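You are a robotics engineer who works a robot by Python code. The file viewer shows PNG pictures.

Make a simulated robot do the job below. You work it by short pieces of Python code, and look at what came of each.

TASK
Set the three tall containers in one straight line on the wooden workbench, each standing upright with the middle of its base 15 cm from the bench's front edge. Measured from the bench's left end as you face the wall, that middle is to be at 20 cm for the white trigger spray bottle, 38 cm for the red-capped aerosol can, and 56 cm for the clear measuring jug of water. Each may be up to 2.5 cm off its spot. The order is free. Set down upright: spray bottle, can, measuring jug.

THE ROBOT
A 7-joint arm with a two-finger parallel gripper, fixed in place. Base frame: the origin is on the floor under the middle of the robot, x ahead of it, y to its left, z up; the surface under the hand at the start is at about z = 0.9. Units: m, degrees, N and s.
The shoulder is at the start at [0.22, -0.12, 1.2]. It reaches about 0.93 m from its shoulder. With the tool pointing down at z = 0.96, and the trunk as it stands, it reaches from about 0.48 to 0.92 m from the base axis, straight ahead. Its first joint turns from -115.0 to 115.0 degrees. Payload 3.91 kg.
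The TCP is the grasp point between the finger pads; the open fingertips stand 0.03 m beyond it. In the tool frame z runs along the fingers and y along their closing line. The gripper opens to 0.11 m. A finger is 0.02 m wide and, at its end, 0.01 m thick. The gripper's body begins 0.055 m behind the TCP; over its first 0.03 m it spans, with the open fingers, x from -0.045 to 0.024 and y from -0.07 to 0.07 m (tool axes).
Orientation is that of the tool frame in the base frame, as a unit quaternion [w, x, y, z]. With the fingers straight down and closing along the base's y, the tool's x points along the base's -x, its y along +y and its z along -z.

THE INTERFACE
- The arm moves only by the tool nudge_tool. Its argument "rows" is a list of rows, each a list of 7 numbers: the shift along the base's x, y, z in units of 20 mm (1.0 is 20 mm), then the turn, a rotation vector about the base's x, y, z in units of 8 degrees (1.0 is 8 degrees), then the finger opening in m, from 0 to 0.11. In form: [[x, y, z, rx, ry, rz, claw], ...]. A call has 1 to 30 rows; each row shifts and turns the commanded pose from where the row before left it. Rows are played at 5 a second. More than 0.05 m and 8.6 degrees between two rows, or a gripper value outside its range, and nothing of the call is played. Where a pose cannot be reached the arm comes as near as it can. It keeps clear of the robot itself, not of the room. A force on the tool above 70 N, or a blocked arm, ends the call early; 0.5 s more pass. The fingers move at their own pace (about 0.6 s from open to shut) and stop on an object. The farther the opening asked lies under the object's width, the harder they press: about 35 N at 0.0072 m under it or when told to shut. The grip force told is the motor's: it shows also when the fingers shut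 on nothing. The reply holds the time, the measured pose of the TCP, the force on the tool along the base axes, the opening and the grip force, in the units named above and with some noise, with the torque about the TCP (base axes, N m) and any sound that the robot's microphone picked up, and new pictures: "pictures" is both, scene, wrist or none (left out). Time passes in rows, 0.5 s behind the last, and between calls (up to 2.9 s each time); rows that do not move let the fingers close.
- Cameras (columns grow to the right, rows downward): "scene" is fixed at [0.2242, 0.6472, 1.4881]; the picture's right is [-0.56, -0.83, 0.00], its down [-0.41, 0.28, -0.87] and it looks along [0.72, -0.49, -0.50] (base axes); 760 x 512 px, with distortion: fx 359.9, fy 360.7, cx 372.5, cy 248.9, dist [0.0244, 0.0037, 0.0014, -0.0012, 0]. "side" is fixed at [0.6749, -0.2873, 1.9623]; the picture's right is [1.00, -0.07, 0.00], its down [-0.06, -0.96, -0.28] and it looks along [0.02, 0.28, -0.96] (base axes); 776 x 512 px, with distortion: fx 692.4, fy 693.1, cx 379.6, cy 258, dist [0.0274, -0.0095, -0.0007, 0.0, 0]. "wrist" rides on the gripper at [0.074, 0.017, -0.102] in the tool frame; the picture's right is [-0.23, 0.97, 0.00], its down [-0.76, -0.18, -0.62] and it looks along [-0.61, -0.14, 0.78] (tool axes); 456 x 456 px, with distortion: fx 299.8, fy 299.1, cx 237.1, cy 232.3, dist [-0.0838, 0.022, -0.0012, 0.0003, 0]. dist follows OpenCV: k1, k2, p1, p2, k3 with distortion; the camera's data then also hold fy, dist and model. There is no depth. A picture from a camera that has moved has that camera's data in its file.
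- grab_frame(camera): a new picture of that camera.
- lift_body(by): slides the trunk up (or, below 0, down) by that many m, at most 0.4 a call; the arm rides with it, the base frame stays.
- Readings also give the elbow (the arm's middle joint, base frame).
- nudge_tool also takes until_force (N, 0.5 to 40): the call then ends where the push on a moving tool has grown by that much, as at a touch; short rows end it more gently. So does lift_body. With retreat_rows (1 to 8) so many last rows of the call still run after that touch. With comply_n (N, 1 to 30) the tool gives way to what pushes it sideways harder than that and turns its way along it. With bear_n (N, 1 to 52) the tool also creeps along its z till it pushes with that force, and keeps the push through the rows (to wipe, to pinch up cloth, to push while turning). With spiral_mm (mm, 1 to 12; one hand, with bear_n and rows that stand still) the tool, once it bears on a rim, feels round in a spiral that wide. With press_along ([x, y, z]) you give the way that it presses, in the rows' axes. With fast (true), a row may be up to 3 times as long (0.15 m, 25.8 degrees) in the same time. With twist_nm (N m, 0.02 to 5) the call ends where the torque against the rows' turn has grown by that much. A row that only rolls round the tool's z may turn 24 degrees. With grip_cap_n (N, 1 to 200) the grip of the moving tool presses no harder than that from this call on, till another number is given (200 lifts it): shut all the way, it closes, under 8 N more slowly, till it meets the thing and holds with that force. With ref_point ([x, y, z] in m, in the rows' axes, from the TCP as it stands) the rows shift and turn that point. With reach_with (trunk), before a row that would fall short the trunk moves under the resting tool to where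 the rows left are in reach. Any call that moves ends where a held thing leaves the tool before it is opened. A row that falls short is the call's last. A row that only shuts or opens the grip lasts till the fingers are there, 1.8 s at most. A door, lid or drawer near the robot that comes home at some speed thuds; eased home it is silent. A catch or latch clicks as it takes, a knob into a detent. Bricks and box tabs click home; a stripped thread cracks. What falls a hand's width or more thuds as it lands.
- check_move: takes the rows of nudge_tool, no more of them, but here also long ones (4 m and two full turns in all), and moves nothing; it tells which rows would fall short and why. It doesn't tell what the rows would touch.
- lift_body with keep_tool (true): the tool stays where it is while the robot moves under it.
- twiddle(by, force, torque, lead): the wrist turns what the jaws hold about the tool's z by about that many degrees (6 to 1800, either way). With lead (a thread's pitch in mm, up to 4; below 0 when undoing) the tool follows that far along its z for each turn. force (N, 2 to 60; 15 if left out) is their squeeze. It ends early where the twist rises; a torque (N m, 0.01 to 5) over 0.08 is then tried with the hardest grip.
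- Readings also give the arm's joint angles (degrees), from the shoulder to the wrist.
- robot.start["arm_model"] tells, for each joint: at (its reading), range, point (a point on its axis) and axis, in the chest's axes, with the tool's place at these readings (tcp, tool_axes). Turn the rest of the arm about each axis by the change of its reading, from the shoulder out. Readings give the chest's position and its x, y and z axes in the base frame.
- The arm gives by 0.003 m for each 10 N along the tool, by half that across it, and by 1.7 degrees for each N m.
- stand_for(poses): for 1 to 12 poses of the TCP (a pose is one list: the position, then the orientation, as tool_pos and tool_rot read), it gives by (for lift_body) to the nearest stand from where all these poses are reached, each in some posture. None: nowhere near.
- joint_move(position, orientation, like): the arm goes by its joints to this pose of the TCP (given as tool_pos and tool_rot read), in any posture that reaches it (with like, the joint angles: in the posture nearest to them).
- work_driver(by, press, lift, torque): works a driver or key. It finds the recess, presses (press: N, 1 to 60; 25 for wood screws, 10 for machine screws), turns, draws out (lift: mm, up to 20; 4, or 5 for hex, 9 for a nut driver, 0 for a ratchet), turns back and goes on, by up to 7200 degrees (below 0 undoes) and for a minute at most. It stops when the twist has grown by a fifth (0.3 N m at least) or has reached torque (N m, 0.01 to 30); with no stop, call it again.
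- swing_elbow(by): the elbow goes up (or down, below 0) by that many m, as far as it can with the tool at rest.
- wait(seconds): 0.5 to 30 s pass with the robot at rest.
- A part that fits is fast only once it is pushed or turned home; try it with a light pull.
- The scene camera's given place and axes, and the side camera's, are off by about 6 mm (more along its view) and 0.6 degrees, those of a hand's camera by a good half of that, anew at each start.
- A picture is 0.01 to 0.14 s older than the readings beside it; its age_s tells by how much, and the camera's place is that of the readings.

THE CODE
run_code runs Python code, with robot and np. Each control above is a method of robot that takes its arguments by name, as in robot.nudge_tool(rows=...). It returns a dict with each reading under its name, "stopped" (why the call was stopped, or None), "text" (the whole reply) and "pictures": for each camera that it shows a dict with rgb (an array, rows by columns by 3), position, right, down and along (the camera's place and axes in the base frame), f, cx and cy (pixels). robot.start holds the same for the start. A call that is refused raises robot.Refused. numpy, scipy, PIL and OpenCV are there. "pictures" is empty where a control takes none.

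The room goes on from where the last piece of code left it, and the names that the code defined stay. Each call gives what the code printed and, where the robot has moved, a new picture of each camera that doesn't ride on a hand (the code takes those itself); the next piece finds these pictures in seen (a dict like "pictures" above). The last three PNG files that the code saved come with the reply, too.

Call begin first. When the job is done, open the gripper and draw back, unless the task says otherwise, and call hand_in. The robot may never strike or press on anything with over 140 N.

Request:
begin()

```text
The code runs in /workdir/runs/start0.
clock: 0.0
tool_pos: [0.4778, 0.0623, 1.2225]
tool_rot: [-0.001, 0.0, 1.0, -0.001]
contact_force: [0.5, -0.5, 0.1]
torque: [-0.02, -0.01, 0.01]
finger_gap: 0.1102
grip_force: 0.1
joint angles: [-29.7, -4.0, 5.4, 127.3, 0.4, 56.7, 34.8]
elbow: [0.2246, -0.1117, 1.5809]
trunk travel left (down, up): [-0.775, 0.215]
chest position: [0.2213, -0.0002, 1.2004]
chest axes: [[1.0, 0.0, -0.0006], [0.0, 1.0, 0.0003], [0.0006, -0.0003, 1.0]]
at 0 s; pictures: scene, side
```

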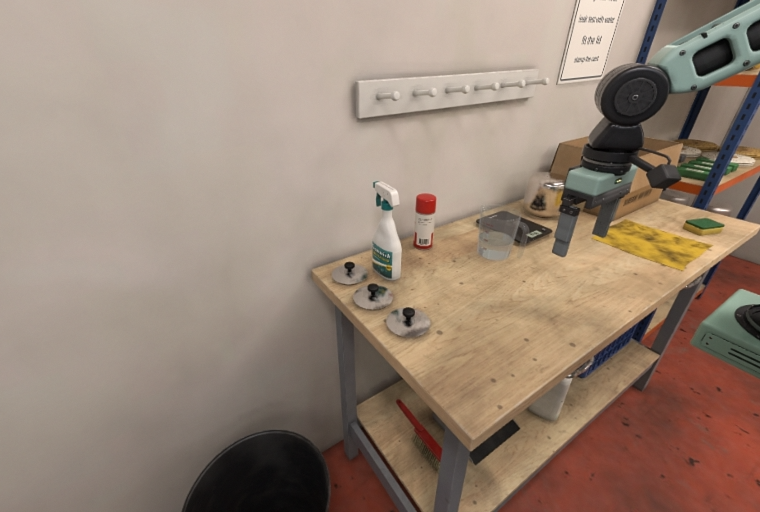

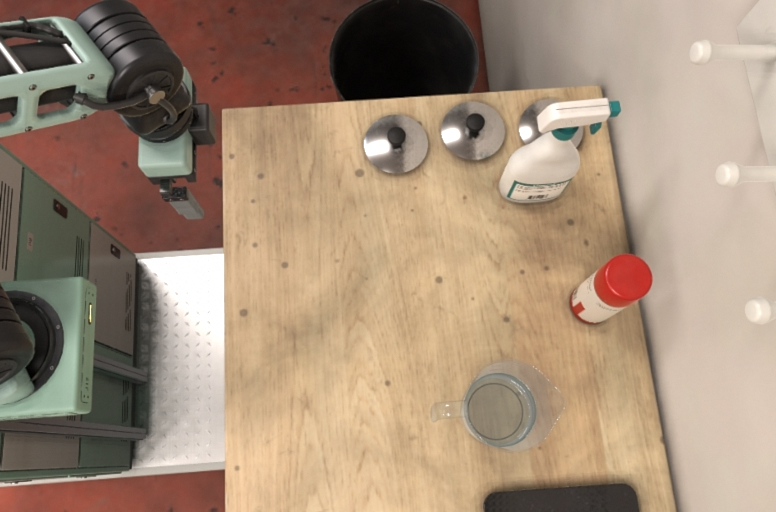

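```python
from PIL import Image
import cv2, json
s=robot.start
print({k:(v if k!='pictures' else None) for k,v in s.items()})
for k,p in s['pictures'].items():
    print(k,{a:b for a,b in p.items() if a!='rgb'})
def sv(p,name,box=None,k=2):
    im=Image.fromarray(p['rgb'] if isinstance(p,dict) else p)
    if box: im=im.crop(box)
    im=im.resize((int(im.width*k),int(im.height*k)),Image.LANCZOS); im.save(name)
w=robot.grab_frame(camera='wrist')
print(w.keys())
wp=w['pictures']['wrist']
print({a:b for a,b in wp.items() if a!='rgb'})
sv(wp,'w.png')
sv(s['pictures']['scene'],'sc.png',(300,140,580,350),4)
sv(s['pictures']['side'],'si.png',None,2)
```

```text
{'stopped': None, 'text': 'clock: 0.0\ntool_pos: [0.4778, 0.0623, 1.2225]\ntool_rot: [-0.001, 0.0, 1.0, -0.001]\ncontact_force: [0.5, -0.5, 0.1]\ntorque: [-0.02, -0.01, 0.01]\nfinger_gap: 0.1102\ngrip_force: 0.1\njoint angles: [-29.7, -4.0, 5.4, 127.3, 0.4, 56.7, 34.8]\nelbow: [0.2246, -0.1117, 1.5809]\ntrunk travel left (down, up): [-0.775, 0.215]\nchest position: [0.2213, -0.0002, 1.2004]\nchest axes: [[1.0, 0.0, -0.0006], [0.0, 1.0, 0.0003], [0.0006, -0.0003, 1.0]]', 'clock': 0.0, 'tool_pos': [0.4778, 0.0623, 1.2225], 'tool_rot': [-0.001, 0.0, 1.0, -0.001], 'contact_force': [0.5, -0.5, 0.1], 'torque': [-0.02, -0.01, 0.01], 'finger_gap': 0.1102, 'grip_force': 0.1, 'joint angles': [-29.7, -4.0, 5.4, 127.3, 0.4, 56.7, 34.8], 'elbow': [0.2246, -0.1117, 1.5809], 'trunk travel left (down, up)': [-0.775, 0.215], 'chest position': [0.2213, -0.0002, 1.2004], 'chest axes': [[1.0, 0.0, -0.0006], [0.0, 1.0, 0.0003], [0.0006, -0.0003, 1.0]], 'pictures': None, 'arm_model': {'at': [-29.68, -3.97, 5.42, 127.27, 0.44, 56.69, 34.84], 'range': [[-112.0, 112.0], [-18.0, 155.0], [-147.0, 147.0], [2.0, 147.0], [-164.0, 164.0], [-115.0, 115.0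], [-172.0, 172.0]], 'point': [[-0.0007, -0.1196, -0.0996], [-0.0007, -0.1196, 0.0004], [-0.0077, -0.1235, 0.1146], [0.0071, -0.1107, 0.3837], [0.0984, -0.0469, 0.356], [0.2563, 0.0629, 0.2297], [0.2563, 0.0629, 0.1597]], 'axis': [[0.0006, -0.0003, -1.0], [-0.4952, 0.8688, -0.0006], [-0.0607, -0.0339, 0.9976], [-0.5748, 0.8183, -0.0072], [0.6862, 0.4772, -0.549], [-0.5713, 0.8207, -0.0007], [0.0006, -0.0005, -1.0]], 'slides': [False, False, False, False, False, False, False], 'tcp': [0.2564, 0.0628, 0.0247], 'tool_axes': [[-1.0, 0.0, -0.0006], [0.0, 1.0, -0.0005], [0.0006, -0.0005, -1.0]]}}
scene {'position': array([0.2242, 0.6472, 1.4881]), 'right': array([-0.5628, -0.8266,  0.    ]), 'down': array([-0.4095,  0.2788, -0.8686]), 'along': array([ 0.718 , -0.4888, -0.4954]), 'f': 359.9, 'cx': 372.5, 'cy': 248.9, 'fy': 360.7, 'dist': array([ 0.0244,  0.0037,  0.0014, -0.0012,  0.    ]), 'model': 'radial', 'age_s': 0.023}
wrist {'position': array([0.4033, 0.0779, 1.3254]), 'right': array([ 2.270e-01,  9.739e-01, -6.000e-04]), 'down': array([ 0.7626, -0.1773,  0.622 ]), 'along': array([ 0.6057, -0.1417, -0.783 ]), 'f': 299.8, 'cx': 237.1, 'cy': 232.3, 'fy': 299.1, 'dist': array([-0.0838,  0.022 , -0.0012,  0.0003,  0.    ]), 'model': 'radial', 'age_s': 0.029}
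side {'position': array([ 0.6749, -0.2873,  1.9623]), 'right': array([ 0.9978, -0.0655,  0.    ]), 'down': array([-0.063 , -0.9589, -0.2765]), 'along': array([ 0.0181,  0.2759, -0.961 ]), 'f': 692.4, 'cx': 379.6, 'cy': 258.0, 'fy': 693.1, 'dist': array([ 0.0274, -0.0095, -0.0007,  0.    ,  0.    ]), 'model': 'radial', 'age_s': 0.042}
dict_keys(['stopped', 'text', 'taken', 'pictures'])
{'position': array([0.4033, 0.0779, 1.3254]), 'right': array([ 2.270e-01,  9.739e-01, -6.000e-04]), 'down': array([ 0.7626, -0.1773,  0.622 ]), 'along': array([ 0.6057, -0.1417, -0.783 ]), 'f': 299.8, 'cx': 237.1, 'cy': 232.3, 'fy': 299.1, 'dist': array([-0.0838,  0.022 , -0.0012,  0.0003,  0.    ]), 'model': 'radial', 'age_s': 0.029}
at 0 s; pictures: w.png, sc.png, si.png
```

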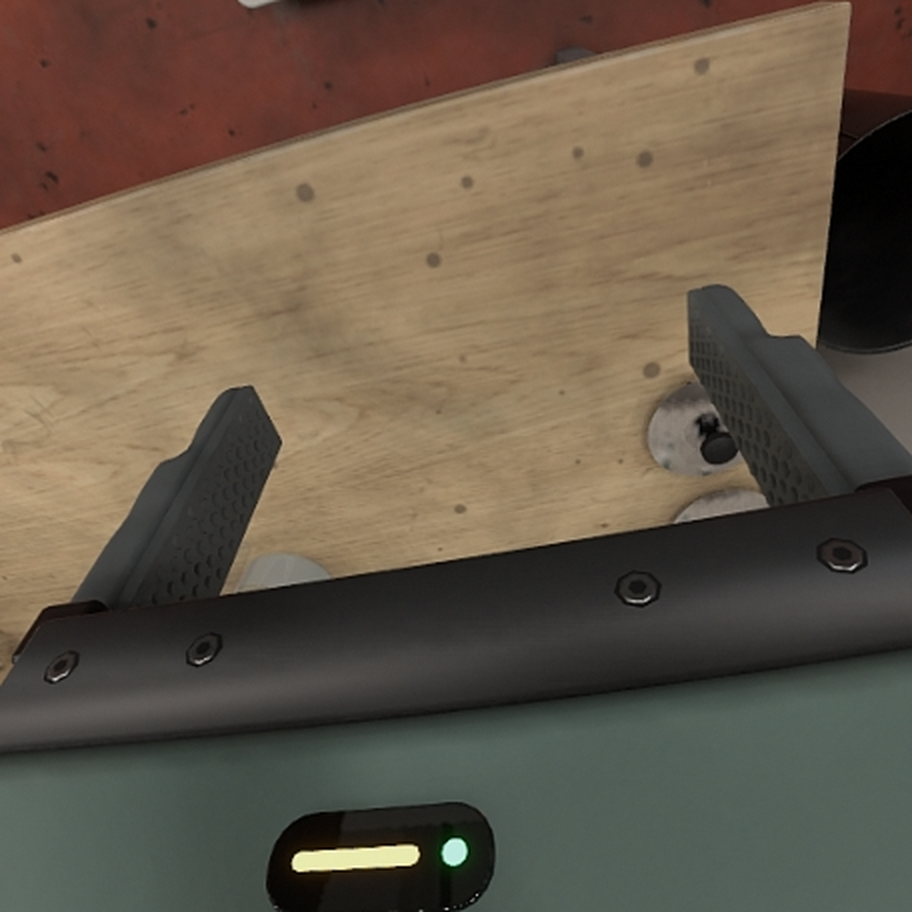

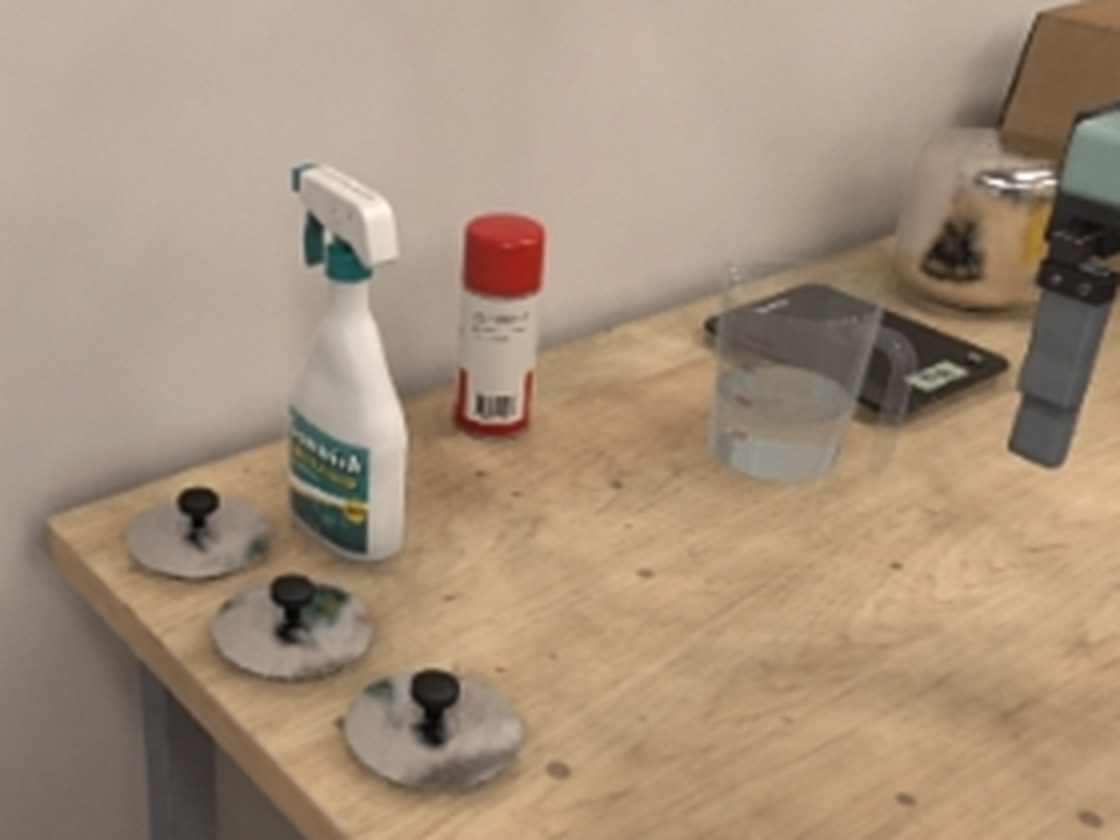

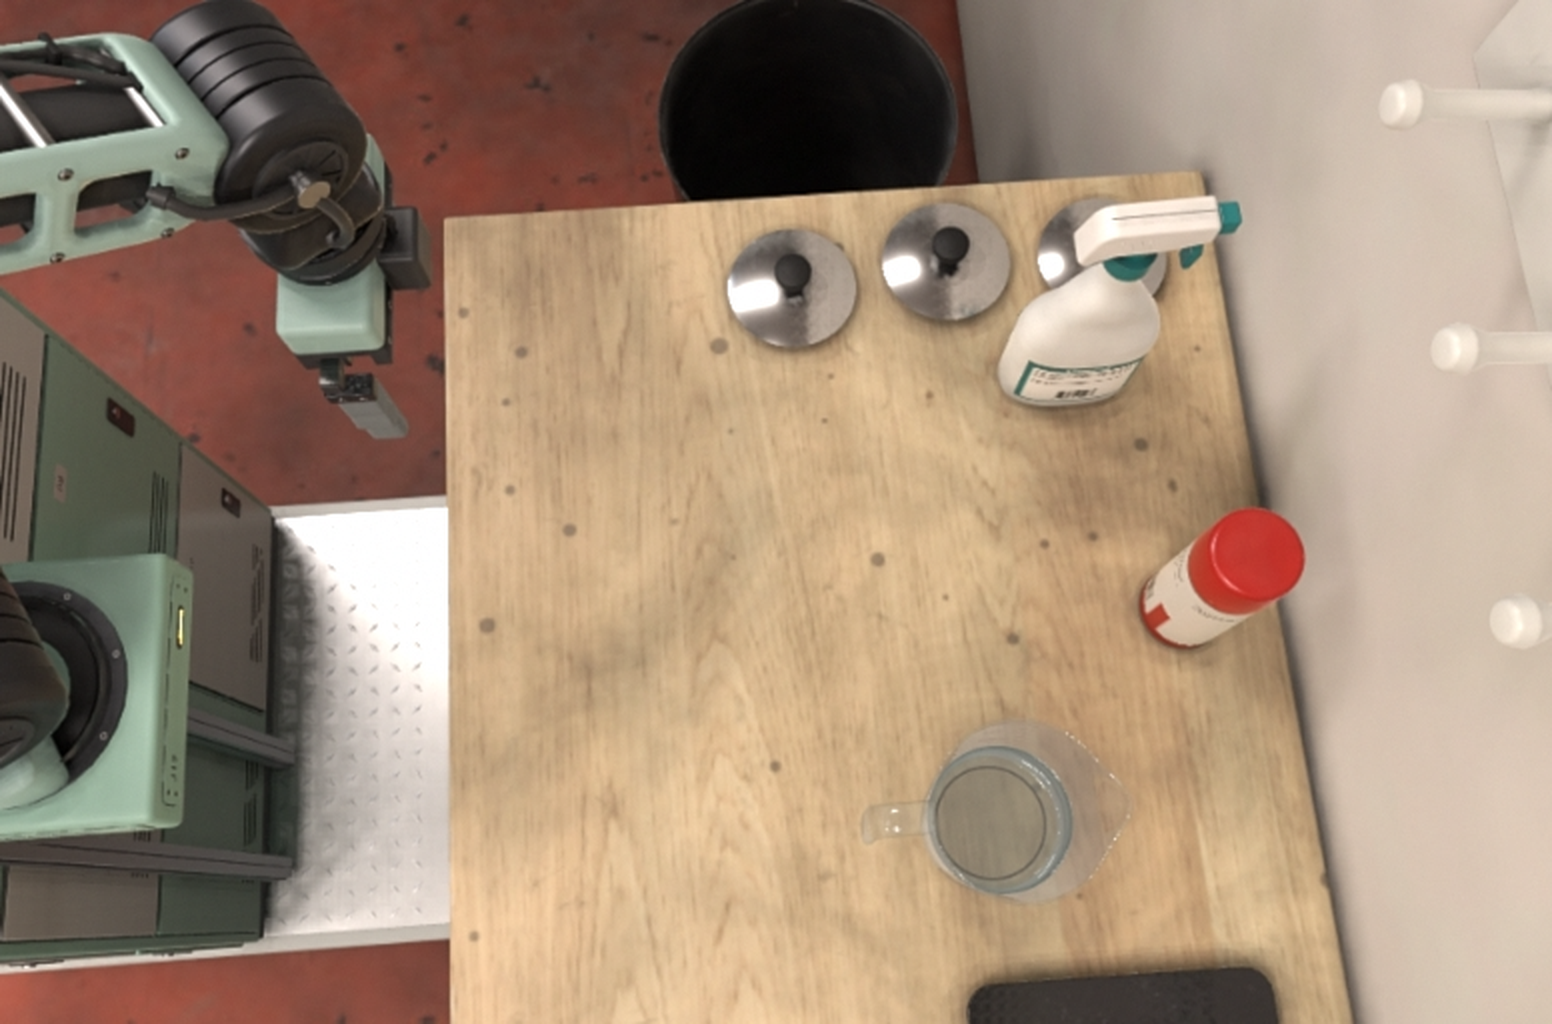

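```python
from scipy.spatial.transform import Rotation as R
from scipy.optimize import least_squares
np.set_printoptions(precision=4,suppress=True,linewidth=150)
def Kof(p): return np.array([[p['f'],0,p['cx']],[0,p.get('fy',p['f']),p['cy']],[0,0,1.]])
def Rof(p): return np.array([p['right'],p['down'],p['along']])
def ray(p,u,v):
    n=cv2.undistortPoints(np.array([[[u,v]]],float),Kof(p),np.array(p['dist'],float))[0,0]
    d=Rof(p).T@np.array([n[0],n[1],1]); return np.array(p['position']),d/np.linalg.norm(d)
def onz(p,u,v,z):
    o,d=ray(p,u,v); return o+d*(z-o[2])/d[2]
def proj(p,X):
    X=np.atleast_2d(X).astype(float); c=(X-p['position'])@Rof(p).T
    return cv2.projectPoints(c,np.zeros(3),np.zeros(3),Kof(p),np.array(p['dist'],float))[0][:,0]
def tri(*obs):
    A=np.zeros((3,3));b=np.zeros(3);rs=[]
    for p,u,v in obs:
        o,d=ray(p,u,v);M=np.eye(3)-np.outer(d,d);A+=M;b+=M@o;rs.append((o,M))
    X=np.linalg.solve(A,b); return X,[round(float(np.linalg.norm(M@(X-o))),4) for o,M in rs]
SC=s['pictures']['scene'];SI=s['pictures']['side'];W0=wp
print('front-left',tri((SC,470,441),(SI,222.3,108.8),(W0,425,2)))
print('back-left',tri((SC,312,270),(SI,600.5,86)))
print('knot',tri((SC,439.5,332.5),(SI,359.5,173),(W0,326,185)))
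for z in (0.9,):
    for uv in [(222.3,108.8),(224,300),(225.3,510),(400,97),(600.5,86),(675,510)]:
        print(uv,onz(SI,*uv,z))
    for uv in [(470,441),(312,270),(759,226),(600,346)]:
        print(uv,onz(SC,*uv,z))
    for uv in [(425,2),(2,116),(409,170)]:
        print(uv,onz(W0,*uv,z))
print('can top',tri((SC,426.2,197.5),(SI,628,277)))
print('nozzle',tri((SC,374.5,184.5),(SI,618,107)))
print('spout',tri((SC,483.5,205),(SI,565,405)))
sv(SC,'sc.png',None,2)
sv(SI,'si.png',(410,330,600,480),6)
sv(SC,'sc2.png',(460,185,550,275),10)
```

```text
front-left (array([0.4449, 0.2971, 0.8961]), [0.0026, 0.0024, 0.0026])
back-left (array([1.0845, 0.2901, 0.9008]), [0.0086, 0.0086])
knot (array([0.667 , 0.1623, 0.9022]), [0.006, 0.0049, 0.0012])
(222.3, 108.8) [0.4459 0.2976 0.9   ]
(224, 300) [ 0.4471 -0.0347  0.9   ]
(225.3, 510) [ 0.4485 -0.3443  0.9   ]
(400, 97) [0.7484 0.3005 0.9   ]
(600.5, 86) [1.092 0.298 0.9  ]
(675, 510) [ 1.0935 -0.3857  0.9   ]
(470, 441) [0.4408 0.2992 0.9   ]
(312, 270) [1.0734 0.2877 0.9   ]
(759, 226) [ 0.4319 -1.1826  0.9   ]
(600, 346) [ 0.4325 -0.1076  0.9   ]
(425, 2) [0.4465 0.2934 0.9   ]
(2, 116) [ 0.446  -0.2818  0.9   ]
(409, 170) [0.6709 0.2966 0.9   ]
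can top (array([ 1.0111, -0.0843,  1.0719]), [0.0076, 0.0076])
nozzle (array([1.0022, 0.1182, 1.1581]), [0.0074, 0.0074])
spout (array([ 0.9128, -0.2412,  1.0427]), [0.0076, 0.0076])
at 0 s; pictures: sc.png, si.png, sc2.png
```

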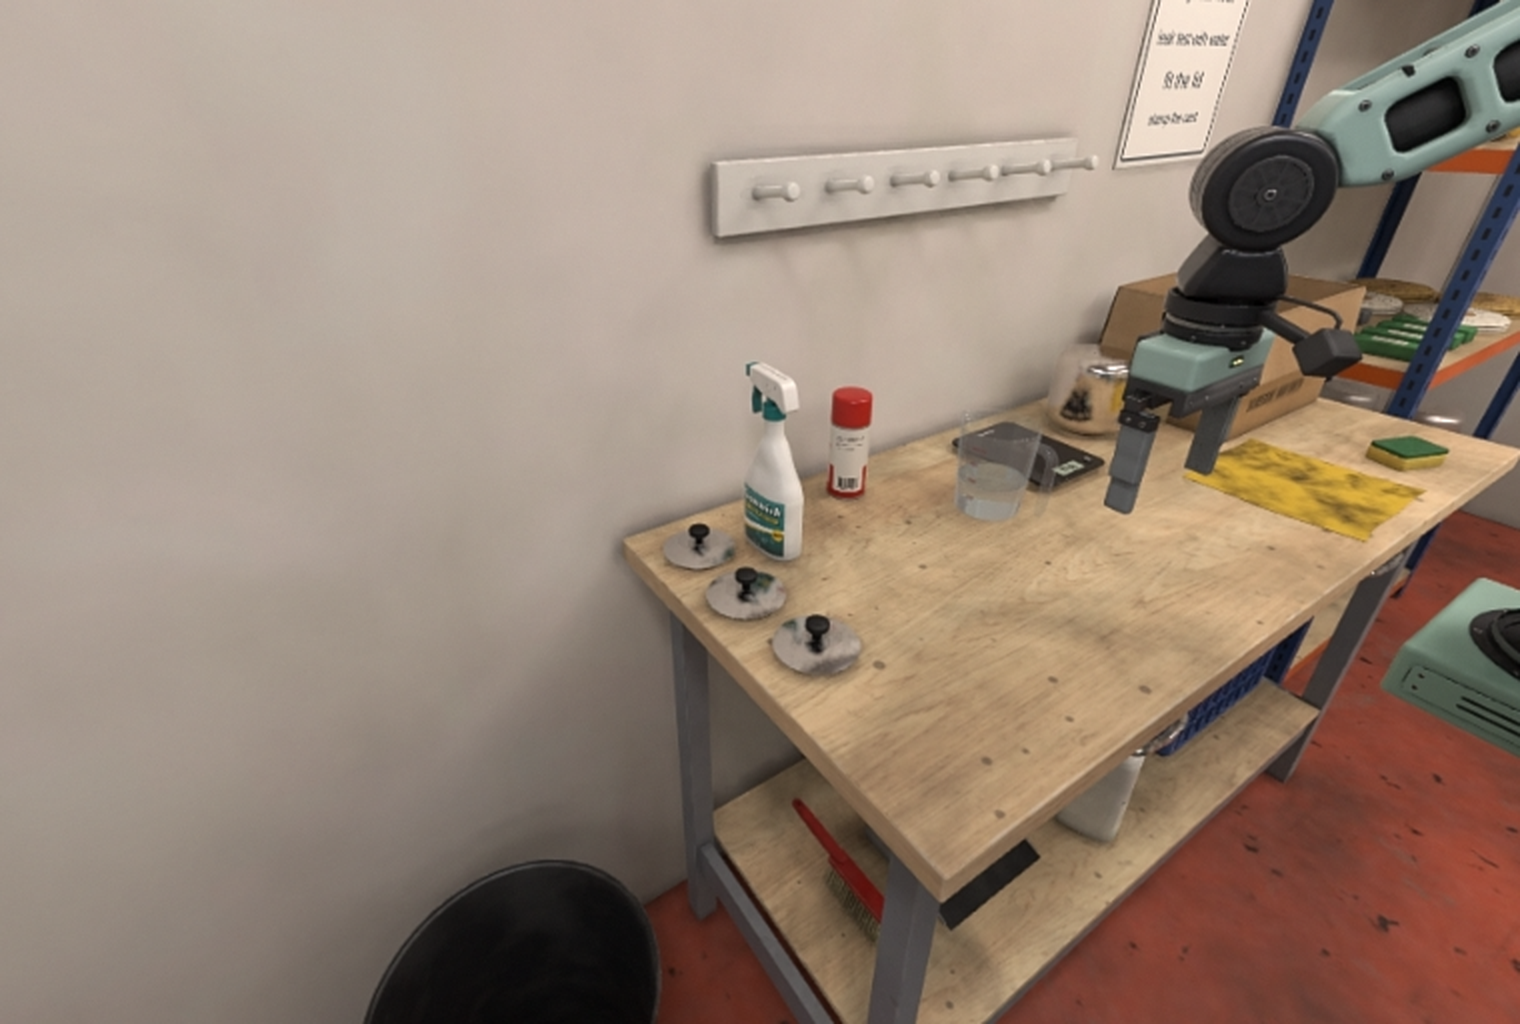

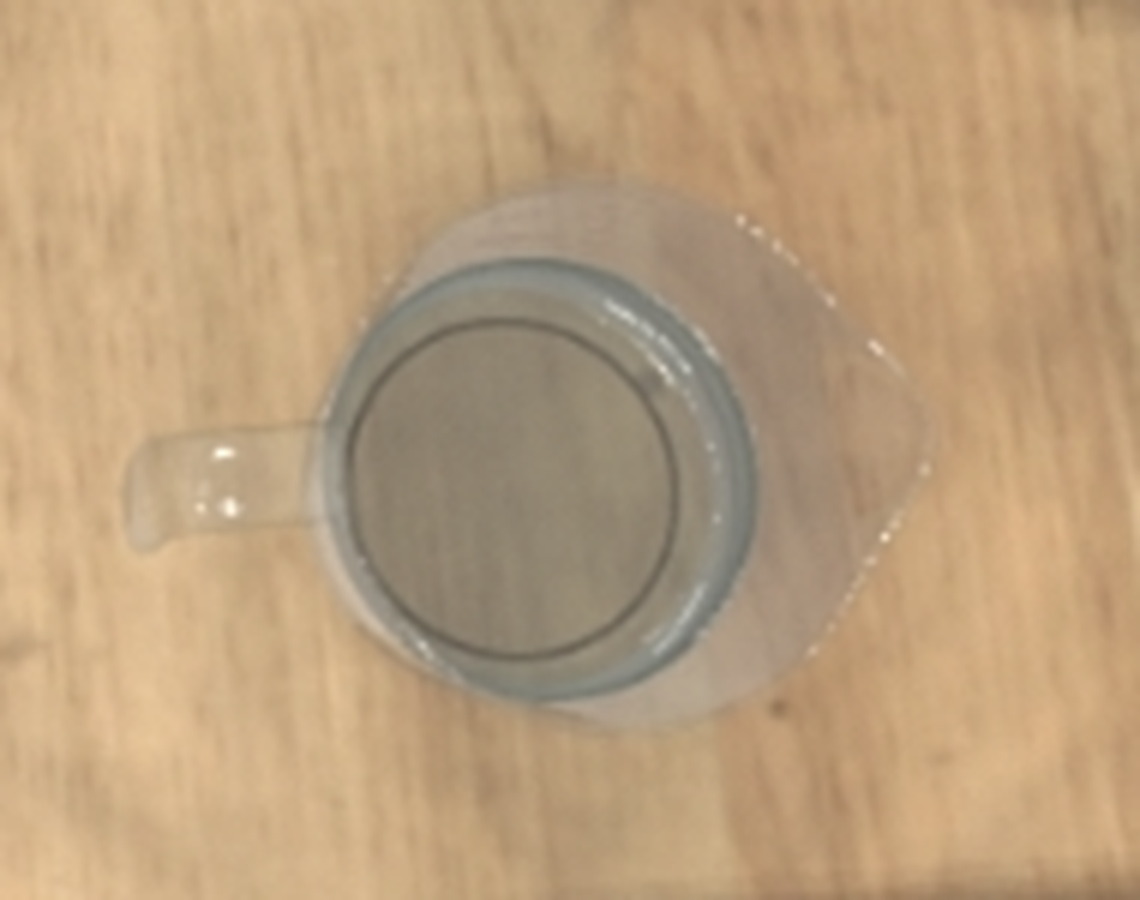

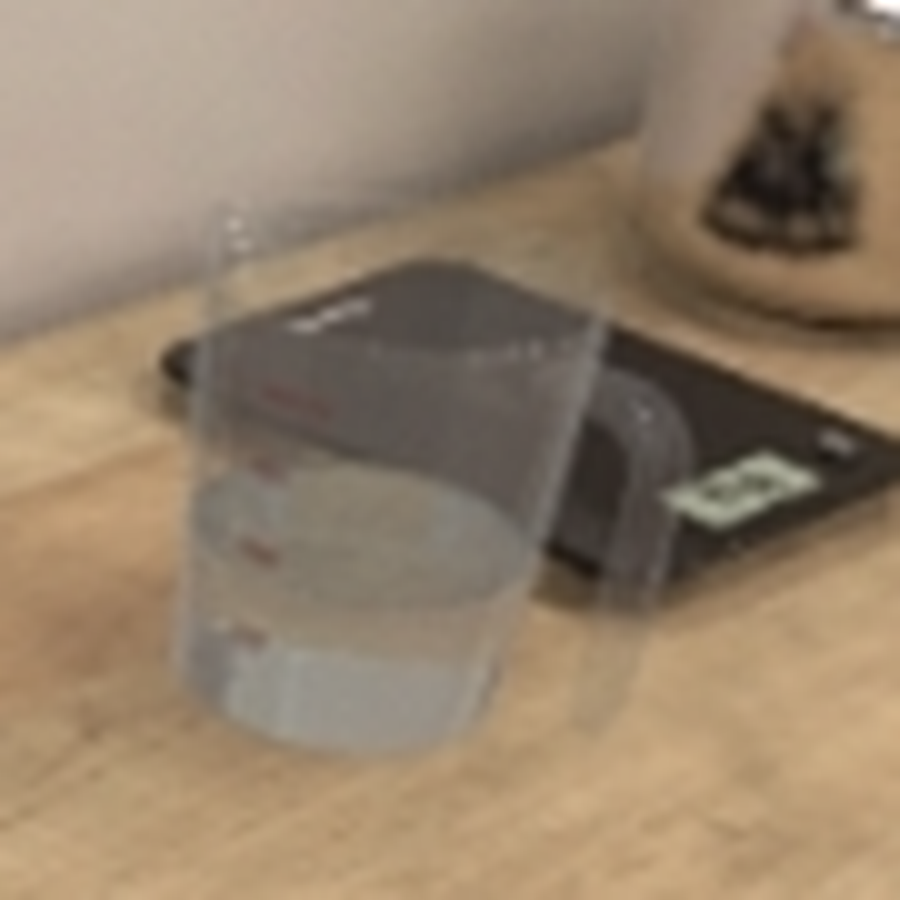

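```python
AM=s['arm_model']
def q2R(q): return R.from_quat([q[1],q[2],q[3],q[0]]).as_matrix()
def R2q(M):
    q=R.from_matrix(M).as_quat(); return [float(q[3]),float(q[0]),float(q[1]),float(q[2])]
def ori(pitch,yaw=0):
    # pitch: degrees below level; yaw: heading of fingers; camera on top
    p=np.radians(pitch);y=np.radians(yaw)
    z=np.array([np.cos(p)*np.cos(y),np.cos(p)*np.sin(y),-np.sin(p)])
    x=np.array([np.sin(p)*np.cos(y),np.sin(p)*np.sin(y),np.cos(p)])
    return np.column_stack([x,np.cross(z,x),z])
def fk(q,chest=(0.2213,0,1.2004)):
    T=np.eye(4);pts=[]
    for i in range(7):
        a=np.array(AM['axis'][i]);a=a/np.linalg.norm(a);p=np.array(AM['point'][i])
        pts.append(T[:3,:3]@p+T[:3,3]+chest)
        M=R.from_rotvec(a*np.radians(q[i]-AM['at'][i])).as_matrix()
        Ti=np.eye(4);Ti[:3,:3]=M;Ti[:3,3]=p-M@p;T=T@Ti
    return T[:3,:3]@AM['tcp']+T[:3,3]+chest,T[:3,:3]@np.array(AM['tool_axes']).T,np.array(pts)
lo,hi=np.array(AM['range']).T
def ik(P,M,q0,cz=1.2004):
    q0=np.array(q0,float)
    def f(q):
        p,m,_=fk(q,(0.2213,0,cz)); return np.r_[(p-P)*100,R.from_matrix(m@M.T).as_rotvec()*30,(q-q0)*1e-4]
    r=least_squares(f,np.clip(q0,lo+1,hi-1),bounds=(lo,hi)); return r.x,np.linalg.norm(r.fun[:6])
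def pose(P,M): return list(map(float,P))+R2q(M)
for pitch in (0,15,30,45):
  for name,P,yaw in [('bpick',(0.94,0.12,0.99),0),('bput',(0.585,0.097,0.99),0),('cpick',(1.01,-0.085,0.99),0),('cput',(0.596,-0.083,0.99),0),('cput45',(0.596,-0.083,0.99),45),('jpick',(0.76,-0.24,0.99),0),('jput',(0.51,-0.263,0.99),0)]:
    try:
        r=robot.stand_for(poses=[pose(P,ori(pitch,yaw))]); print(pitch,name,r['text'])
    except Exception as e: print(pitch,name,e)
print('chest',tri((SC,692,343),(SI,96,283)),tri((SC,741,289),(SI,91,412)))
for uv in [(494.5+0,411.5),(468,411),(523,411),(495,383),(495,440)]: print(onz(SI,*uv,0.903))
for uv in [(512,359.5),(516,451.5),(566,402),(463,410)]: print(onz(SI,*uv,1.04))
for uv in [(431,412),(445,402),(445,418)]: print(onz(SI,*uv,1.01))
```

```text
0 bpick by: -0.1
0 bput by: 0.0
0 cpick by: -0.2
0 cput by: 0.1
0 cput45 by: 0.0
0 jpick by: 0.0
0 jput by: 0.1
15 bpick by: -0.1
15 bput by: 0.0
15 cpick by: -0.1
15 cput by: 0.1
15 cput45 by: 0.0
15 jpick by: 0.0
15 jput by: 0.1
30 bpick by: -0.1
30 bput by: 0.0
30 cpick by: -0.1
30 cput by: 0.1
30 cput45 by: 0.0
30 jpick by: 0.0
30 jput by: 0.2
45 bpick by: 0.0
45 bput by: 0.0
45 cpick by: 0.0
45 cput by: 0.1
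45 cput45 by: 0.0
45 jpick by: 0.0
45 jput by: 0.2
chest (array([ 0.3038, -0.0377,  1.0543]), [0.0052, 0.0052]) (array([ 0.3113, -0.2122,  1.0887]), [0.013, 0.013])
[ 0.8505 -0.2324  0.903 ]
[ 0.8111 -0.2291  0.903 ]
[ 0.893  -0.2344  0.903 ]
[ 0.856  -0.1906  0.903 ]
[ 0.8466 -0.2733  0.903 ]
[ 0.8586 -0.1739  1.04  ]
[ 0.8496 -0.2909  1.04  ]
[ 0.9221 -0.2334  1.04  ]
[ 0.7871 -0.235   1.04  ]
[ 0.7476 -0.2331  1.01  ]
[ 0.7676 -0.2212  1.01  ]
[ 0.7657 -0.2421  1.01  ]
at 0 s; pictures: scene, side
```

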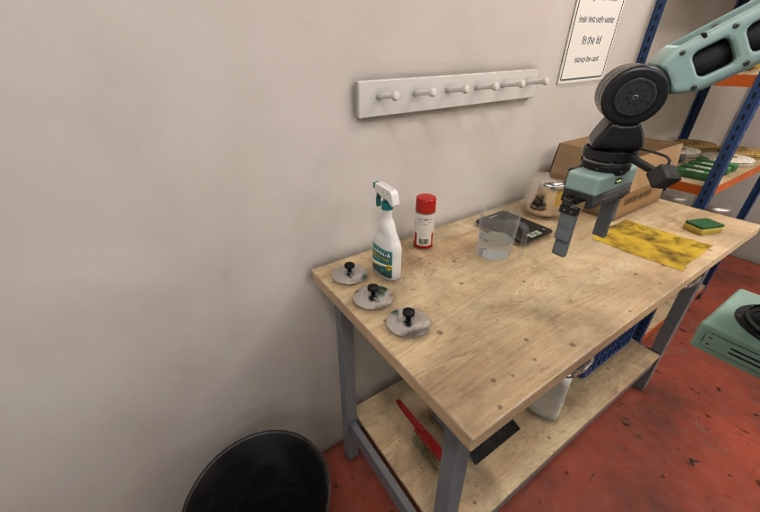

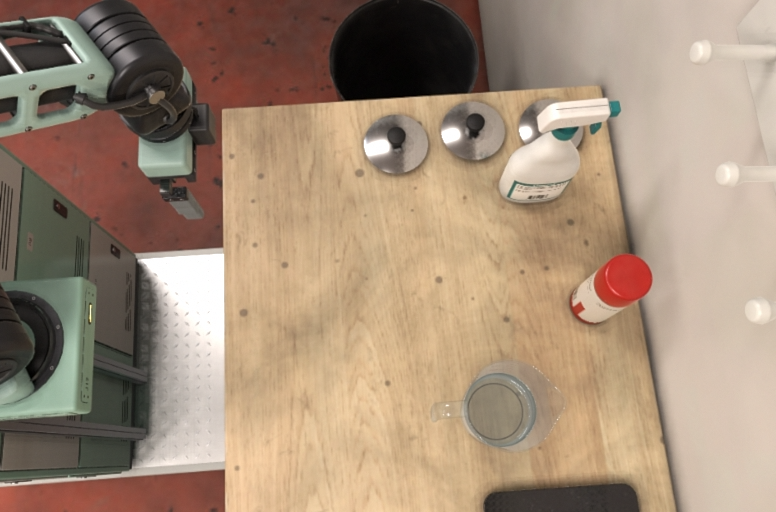

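```python
last=dict(s); GAP=0.11
def cur(): return np.array(last['tool_pos']),q2R(last['tool_rot'])
def show(r):
    print({k:r[k] for k in ('stopped','clock','tool_pos','tool_rot','contact_force','torque','finger_gap','grip_force','joint angles','elbow','chest position') if k in r})
    for l in r['text'].split('\n'):
        if not any(l.startswith(k) for k in ('clock','tool_pos','tool_rot','contact_force','torque','finger_gap','grip_force','joint angles','elbow','trunk','chest')): print('  >',l)
def mkrows(P0,M0,P,M,gap,step=0.02,rstep=6,ease=False):
    d=np.array(P)-P0; rv=np.degrees(R.from_matrix(M@M0.T).as_rotvec())
    n=max(1,int(np.ceil(max(np.linalg.norm(d)/step,np.linalg.norm(rv)/rstep)*(1.57 if ease else 1))))
    t=np.linspace(0,1,n+1)
    if ease: t=(1-np.cos(np.pi*t))/2
    return [list(map(float,np.r_[d*a/0.02,rv*a/8,gap])) for a in np.diff(t)]
def play(rows,quiet=False,**kw):
    global last
    for i in range(0,len(rows),30):
        r=robot.nudge_tool(rows=rows[i:i+30],**kw); last=r
        if r['stopped']: break
    if not quiet or r['stopped']: show(r)
    return r
def go(P,M=None,gap=None,step=0.02,rstep=6,ease=False,quiet=False,**kw):
    global GAP
    P0,M0=cur()
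    if M is None: M=M0
    if gap is not None: GAP=gap
    return play(mkrows(P0,M0,P,M,GAP,step,rstep,ease),quiet,**kw)
def chk(*wps):
    P0,M0=cur();rows=[]
    for P,M in wps:
        rows+=mkrows(P0,M0,P,M,GAP,9,999);P0,M0=np.array(P),M
    print(robot.check_move(rows=rows)['text'])
def grab(c): return robot.grab_frame(camera=c)['pictures'][c]
DOWN=np.diag([-1.,1,-1])
def Rz(a): return R.from_euler('z',a,degrees=True).as_matrix()
def Ry(a): return R.from_euler('y',a,degrees=True).as_matrix()
chk(((0.62,-0.05,1.22),DOWN),((0.72,-0.233,1.16),DOWN),((0.757,-0.233,0.995),DOWN),((0.502,-0.263,1.02),DOWN))
go((0.60,0.05,1.2),DOWN)
W1=grab('wrist');sv(W1,'w1.png')
go((0.72,-0.233,1.15),Ry(-15)@DOWN)
W2=grab('wrist');sv(W2,'w2.png')
```

```text
every row is in reach
{'stopped': None, 'clock': 2.5, 'tool_pos': [0.601, 0.0505, 1.202], 'tool_rot': [-0.002, 0.0, 1.0, -0.001], 'contact_force': [-0.5, 0.6, -0.4], 'torque': [0.04, 0.03, -0.01], 'finger_gap': 0.1102, 'grip_force': 0.1, 'joint angles': [-23.5, 11.7, 0.8, 112.5, -0.2, 55.9, 24.4], 'elbow': [0.3249, -0.0732, 1.5675], 'chest position': [0.2216, -0.0002, 1.2004]}
  > joints allow a turn about the tool's z of: [150.0, -260.0]
{'stopped': None, 'clock': 6.2, 'tool_pos': [0.718, -0.2319, 1.1481], 'tool_rot': [0.131, 0.0, 0.991, 0.004], 'contact_force': [-0.8, 0.6, 0.2], 'torque': [-0.02, 0.0, 0.05], 'finger_gap': 0.1102, 'grip_force': 0.0, 'joint angles': [10.3, 21.9, -5.1, 109.1, 10.5, 35.0, -22.6], 'elbow': [0.3901, -0.1529, 1.5407], 'chest position': [0.2217, -0.0005, 1.2004]}
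  > joints allow a turn about the tool's z of: [240.0, -210.0]
at 6 s; pictures: scene, side, w1.png, w2.png
```

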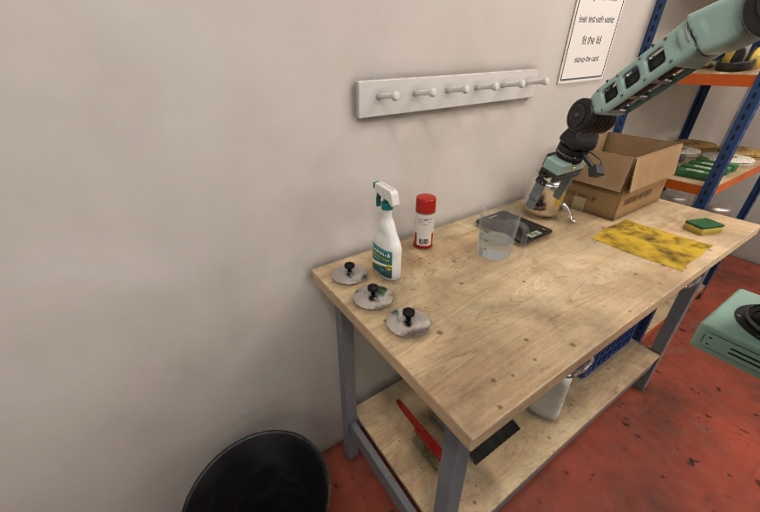

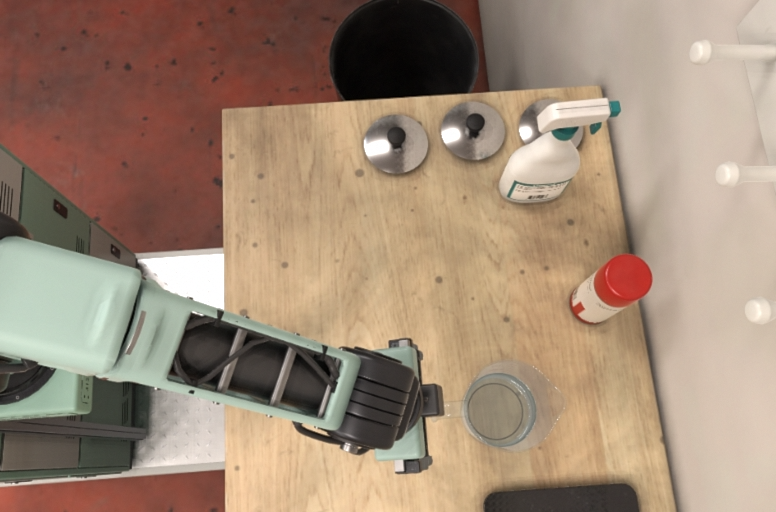

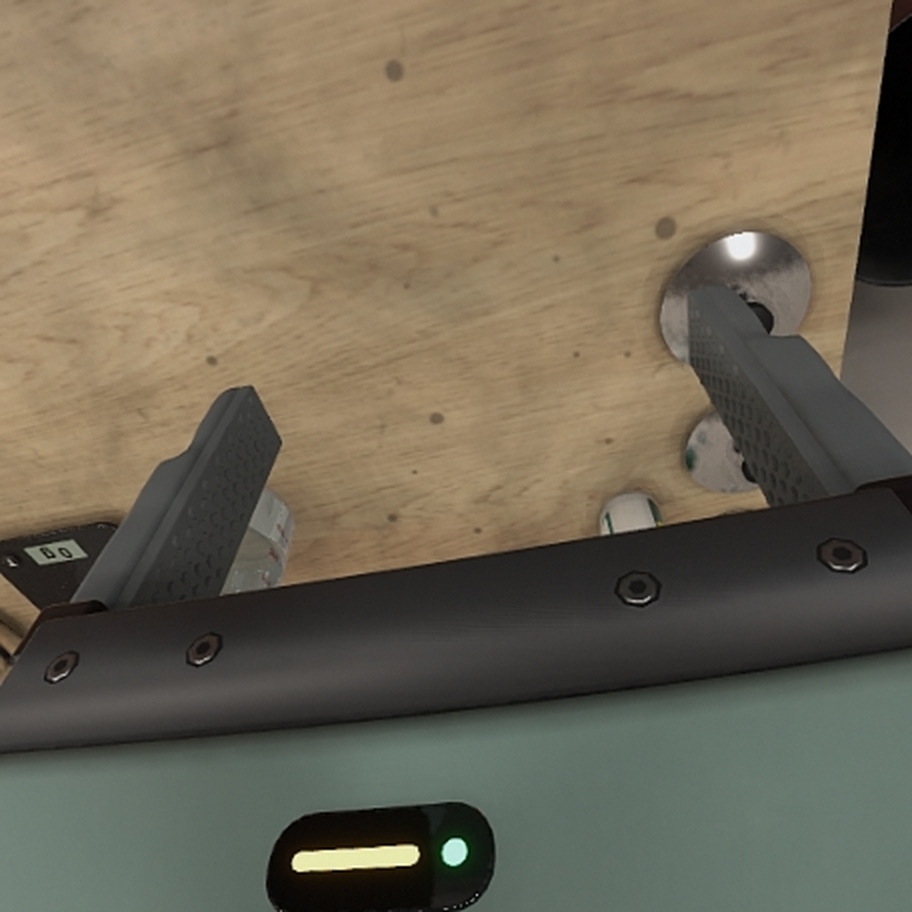

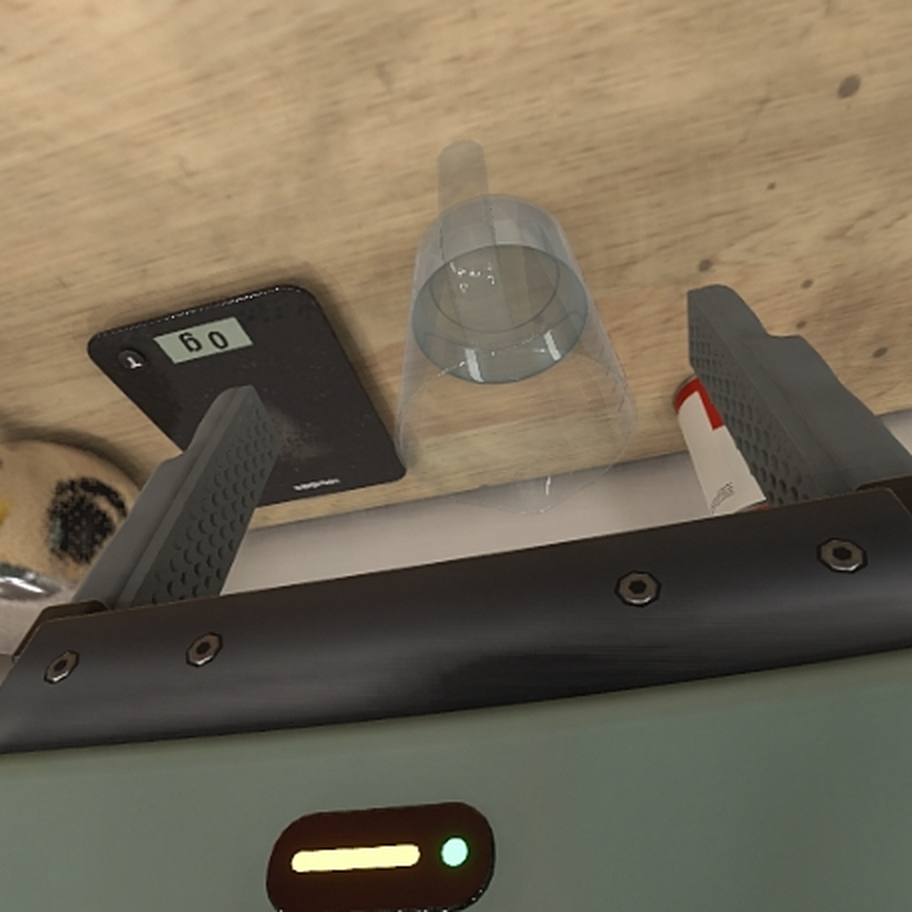

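```python
go((0.70,-0.10,1.15),Rz(-45)@Ry(-15)@DOWN,quiet=True)
W3=grab('wrist');sv(W3,'w3.png')
go((0.77,-0.07,1.05),Rz(-80)@Ry(-30)@DOWN)
W4=grab('wrist');sv(W4,'w4.png')
```

```text
{'stopped': None, 'clock': 10.3, 'tool_pos': [0.7697, -0.0698, 1.0502], 'tool_rot': [0.2, 0.621, 0.74, -0.167], 'contact_force': [0.2, 0.0, 0.0], 'torque': [0.02, 0.01, 0.04], 'finger_gap': 0.1102, 'grip_force': 0.1, 'joint angles': [-41.9, 50.8, -39.6, 92.9, -0.7, 45.7, 94.3], 'elbow': [0.4705, 0.0726, 1.42], 'chest position': [0.2218, -0.0, 1.2004]}
  > joints allow a turn about the tool's z of: [120.0, -310.0]
at 10 s; pictures: scene, side, w3.png, w4.png
```

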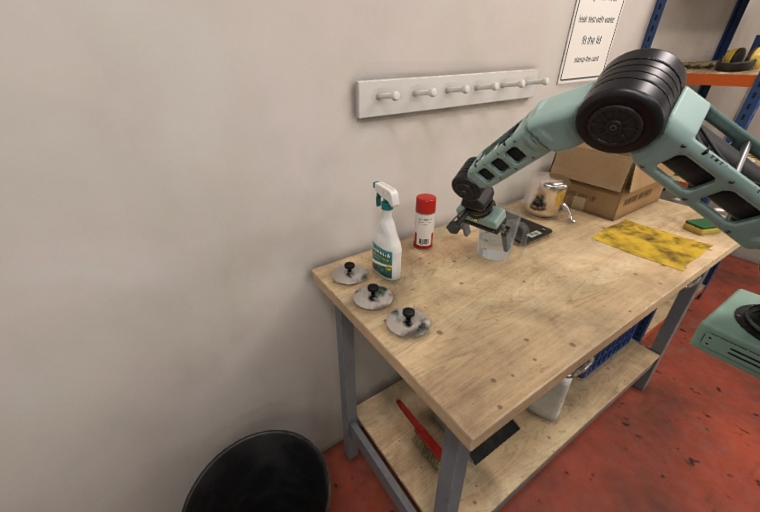

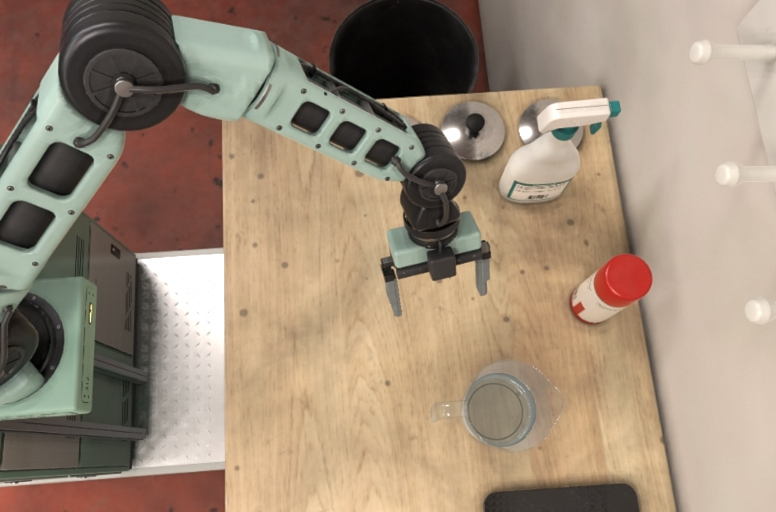

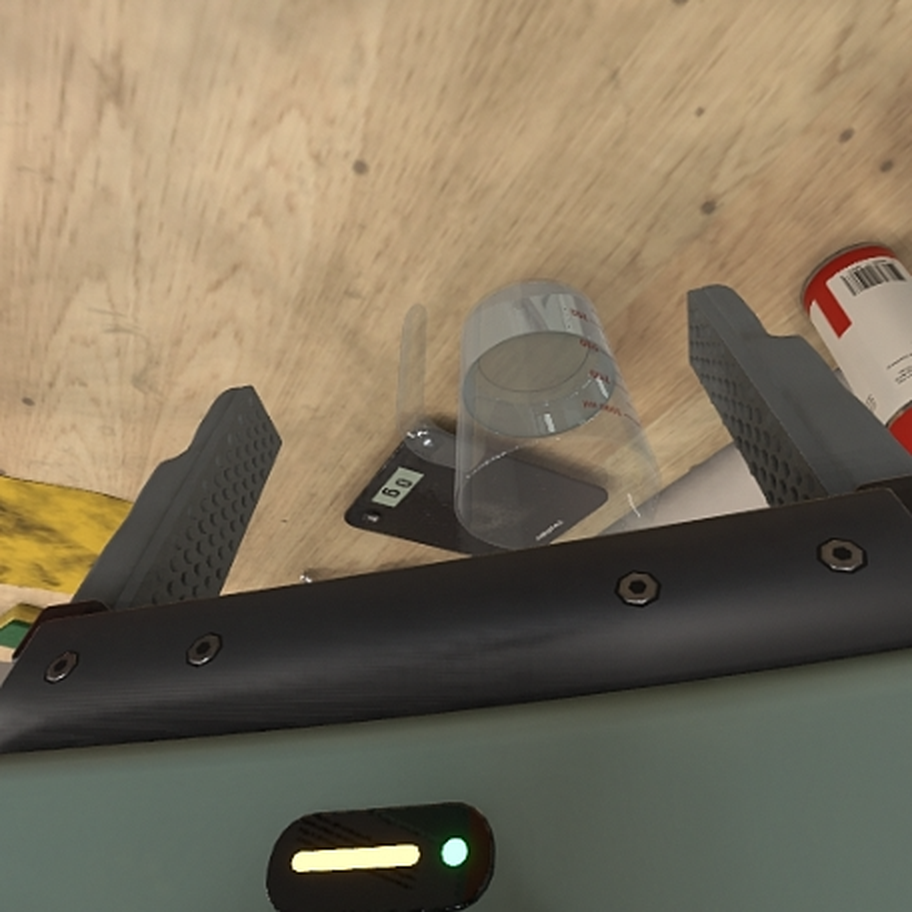

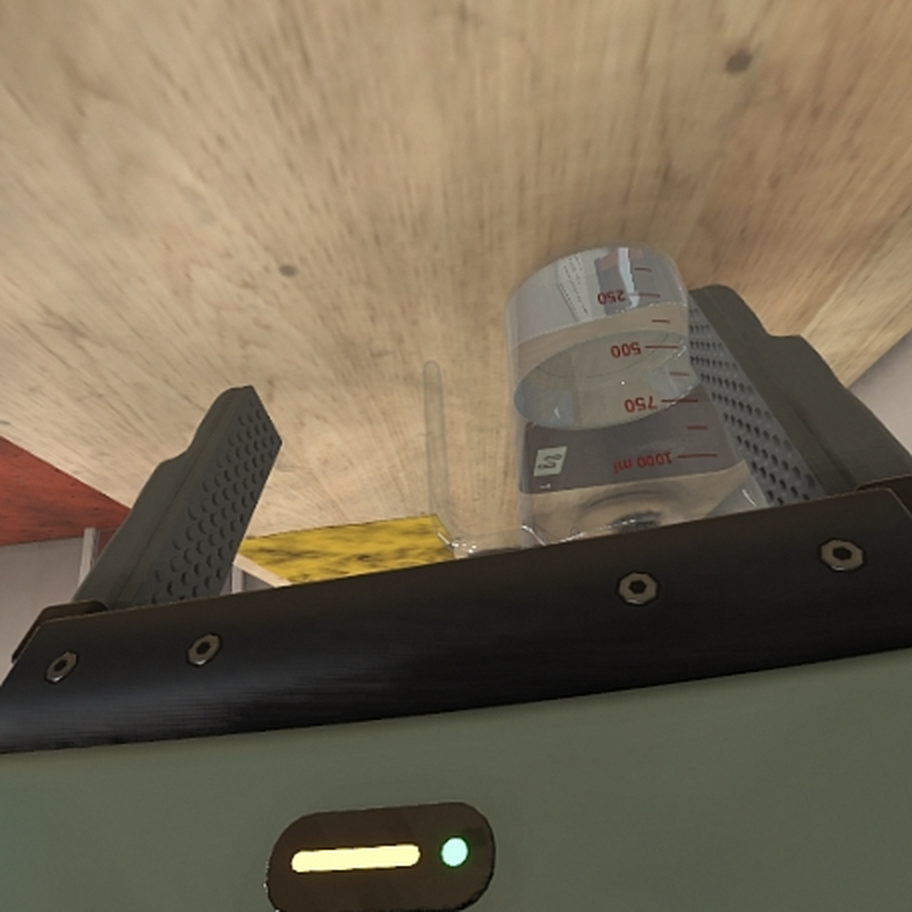

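```python
from scipy.ndimage import gaussian_filter
def blob(p,u,v,w=4,sg=1.5):
    g=p['rgb'].astype(float)[...,0]; d=gaussian_filter(g,sg*3)-gaussian_filter(g,sg)
    x,y=int(round(u)),int(round(v)); x0,y0=max(1,x-w),max(1,y-w)
    a=d[y0:y+w+1,x0:x+w+1]; j,i=np.unravel_index(a.argmax(),a.shape); x,y=x0+i,y0+j
    fx=0.5*(d[y,x-1]-d[y,x+1])/(d[y,x-1]-2*d[y,x]+d[y,x+1]); fy=0.5*(d[y-1,x]-d[y+1,x])/(d[y-1,x]-2*d[y,x]+d[y+1,x])
    return x+fx,y+fy
cams=dict(SI=SI,SC=SC,W0=W0,W1=W1,W2=W2,W3=W3,W4=W4)
obs={ # 2x-picture coordinates
'SI':{1:(719,346),2:(569,530),3:(487,625),4:(510,490),5:(521,352),6:(463,313),7:(878,559),8:(1013,638),9:(775,766),10:(945,597),11:(1044,544),12:(1093,536),14:(929,395),15:(506,402),16:(474,936)},
'SC':{1:(879,665),2:(1052,680),3:(1144,689),4:(1070,719),5:(987,761),6:(1000,814),15:(1025,750),7:(922,567),8:(908,522),9:(1048,563)},
'W0':{1:(652,370),2:(433,260),3:(305,192),4:(467,182),5:(645,159),6:(702,66),15:(578,153),7:(460,509),16:(16,258)},
'W1':{1:(666,228),2:(394,70),7:(436,418),8:(392,518),9:(211,360),10:(415,472),11:(478,531),14:(609,441)},
'W2':{7:(849,86),8:(705,265),10:(771,186),11:(807,284),12:(826,324)},
'W3':{9:(360,167),8:(709,207),10:(700,112),11:(846,135),12:(886,166)},
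'W4':{8:(738,62),9:(288,270)}}
O=[(c,k,blob(cams[c],u/2-.25,v/2-.25,2,1.0 if c=='SC' else 1.5)) for c in obs for k,(u,v) in obs[c].items()]
ks=sorted({k for _,k,_ in O})
def corr(p,d):
    q=dict(p);Rm=Rof(p); q['position']=p['position']+Rm.T@d[:3]
    Rn=R.from_rotvec(d[3:]).as_matrix()@Rm; q['right'],q['down'],q['along']=Rn; return q
X0=np.array([onz(SI,*np.array(obs['SI'][k])/2,0.9)[:2] for k in ks])
def unpack(x): return x[:6],x[6:12],x[12:18],x[18],x[19:].reshape(-1,2)
def res(x):
    a,b,w,z,X=unpack(x); out=[]
    cc={c:corr(cams[c],a if c=='SI' else b if c=='SC' else w) for c in cams}
    for c,k,uv in O: out+=list((proj(cc[c],np.r_[X[ks.index(k)],z])[0]-uv)/0.5)
    for d,sg in((a,1),(b,1),(w,.55)): out+=list(d[:3]/(0.006*sg))+list(d[3:]/(0.009*sg))
    return np.array(out)
sol=least_squares(res,np.r_[np.zeros(18),0.9,X0.ravel()],loss='soft_l1',x_scale=0.01)
dSI,dSC,dW,ZT,XK=unpack(sol.x);print(dSI,dSC,dW,ZT)
rr=res(sol.x)[:2*len(O)].reshape(-1,2)*.5
print('rms',np.sqrt((rr**2).mean()),[(O[i][:2],rr[i]) for i in range(len(O)) if np.abs(rr[i]).max()>1])
cSI,cSC=corr(SI,dSI),corr(SC,dSC); cW=[corr(w,dW) for w in (W0,W1,W2,W3,W4)]
for uv in [(222.3,108.8),(224,300),(225.3,510),(400,97),(600.5,86),(675,510)]: print(uv,onz(cSI,*uv,ZT))
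for uv in [(470,441),(312,270),(759,226)]: print(uv,onz(cSC,*uv,ZT))
for uv in [(425,2),(2,116),(409,170)]: print(uv,onz(cW[0],*uv,ZT))
print('handle tip',tri((cW[2],230,72),(cW[3],208,153),(cW[4],215.5,181),(cSC,518.5,258)))
print('spout',tri((cW[2],272,256),(cSI,565.5,402),(cSC,483.5,205)))
print('can top',tri((cSC,426.2,197.5),(cSI,628,277)))
```

```text
[0.0004 0.0024 0.0038 0.0003 0.0013 0.0024] [-0.0014  0.0044 -0.0063 -0.0006  0.0115  0.005 ] [-0.0002 -0.0022 -0.0025  0.0014 -0.0032  0.0019] 0.8940962601024901
rms 0.7554877509867902 [(('W1', 1), array([0.1681, 2.5314])), (('W2', 12), array([-5.8409,  2.7657])), (('W3', 9), array([ 1.1636, -0.1707])), (('W3', 8), array([1.1988, 0.0015])), (('W4', 8), array([-2.357 ,  0.1574]))]
(222.3, 108.8) [0.4436 0.2964 0.8941]
(224, 300) [ 0.4457 -0.0363  0.8941]
(225.3, 510) [ 0.4479 -0.3464  0.8941]
(400, 97) [0.7466 0.3    0.8941]
(600.5, 86) [1.0906 0.2983 0.8941]
(675, 510) [ 1.0939 -0.3862  0.8941]
(470, 441) [0.4422 0.3048 0.8941]
(312, 270) [1.0816 0.3007 0.8941]
(759, 226) [ 0.4513 -1.1866  0.8941]
(425, 2) [0.4439 0.298  0.8941]
(2, 116) [ 0.4454 -0.2859  0.8941]
(409, 170) [0.6722 0.3022 0.8941]
handle tip (array([ 0.7555, -0.2334,  0.9221]), [0.0001, 0.0007, 0.001, 0.0004])
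spout (array([ 0.9176, -0.2319,  1.0409]), [0.0044, 0.0032, 0.0039])
can top (array([ 1.0177, -0.0796,  1.0646]), [0.0006, 0.0006])
at 10 s; pictures: none, as the robot has not moved
```

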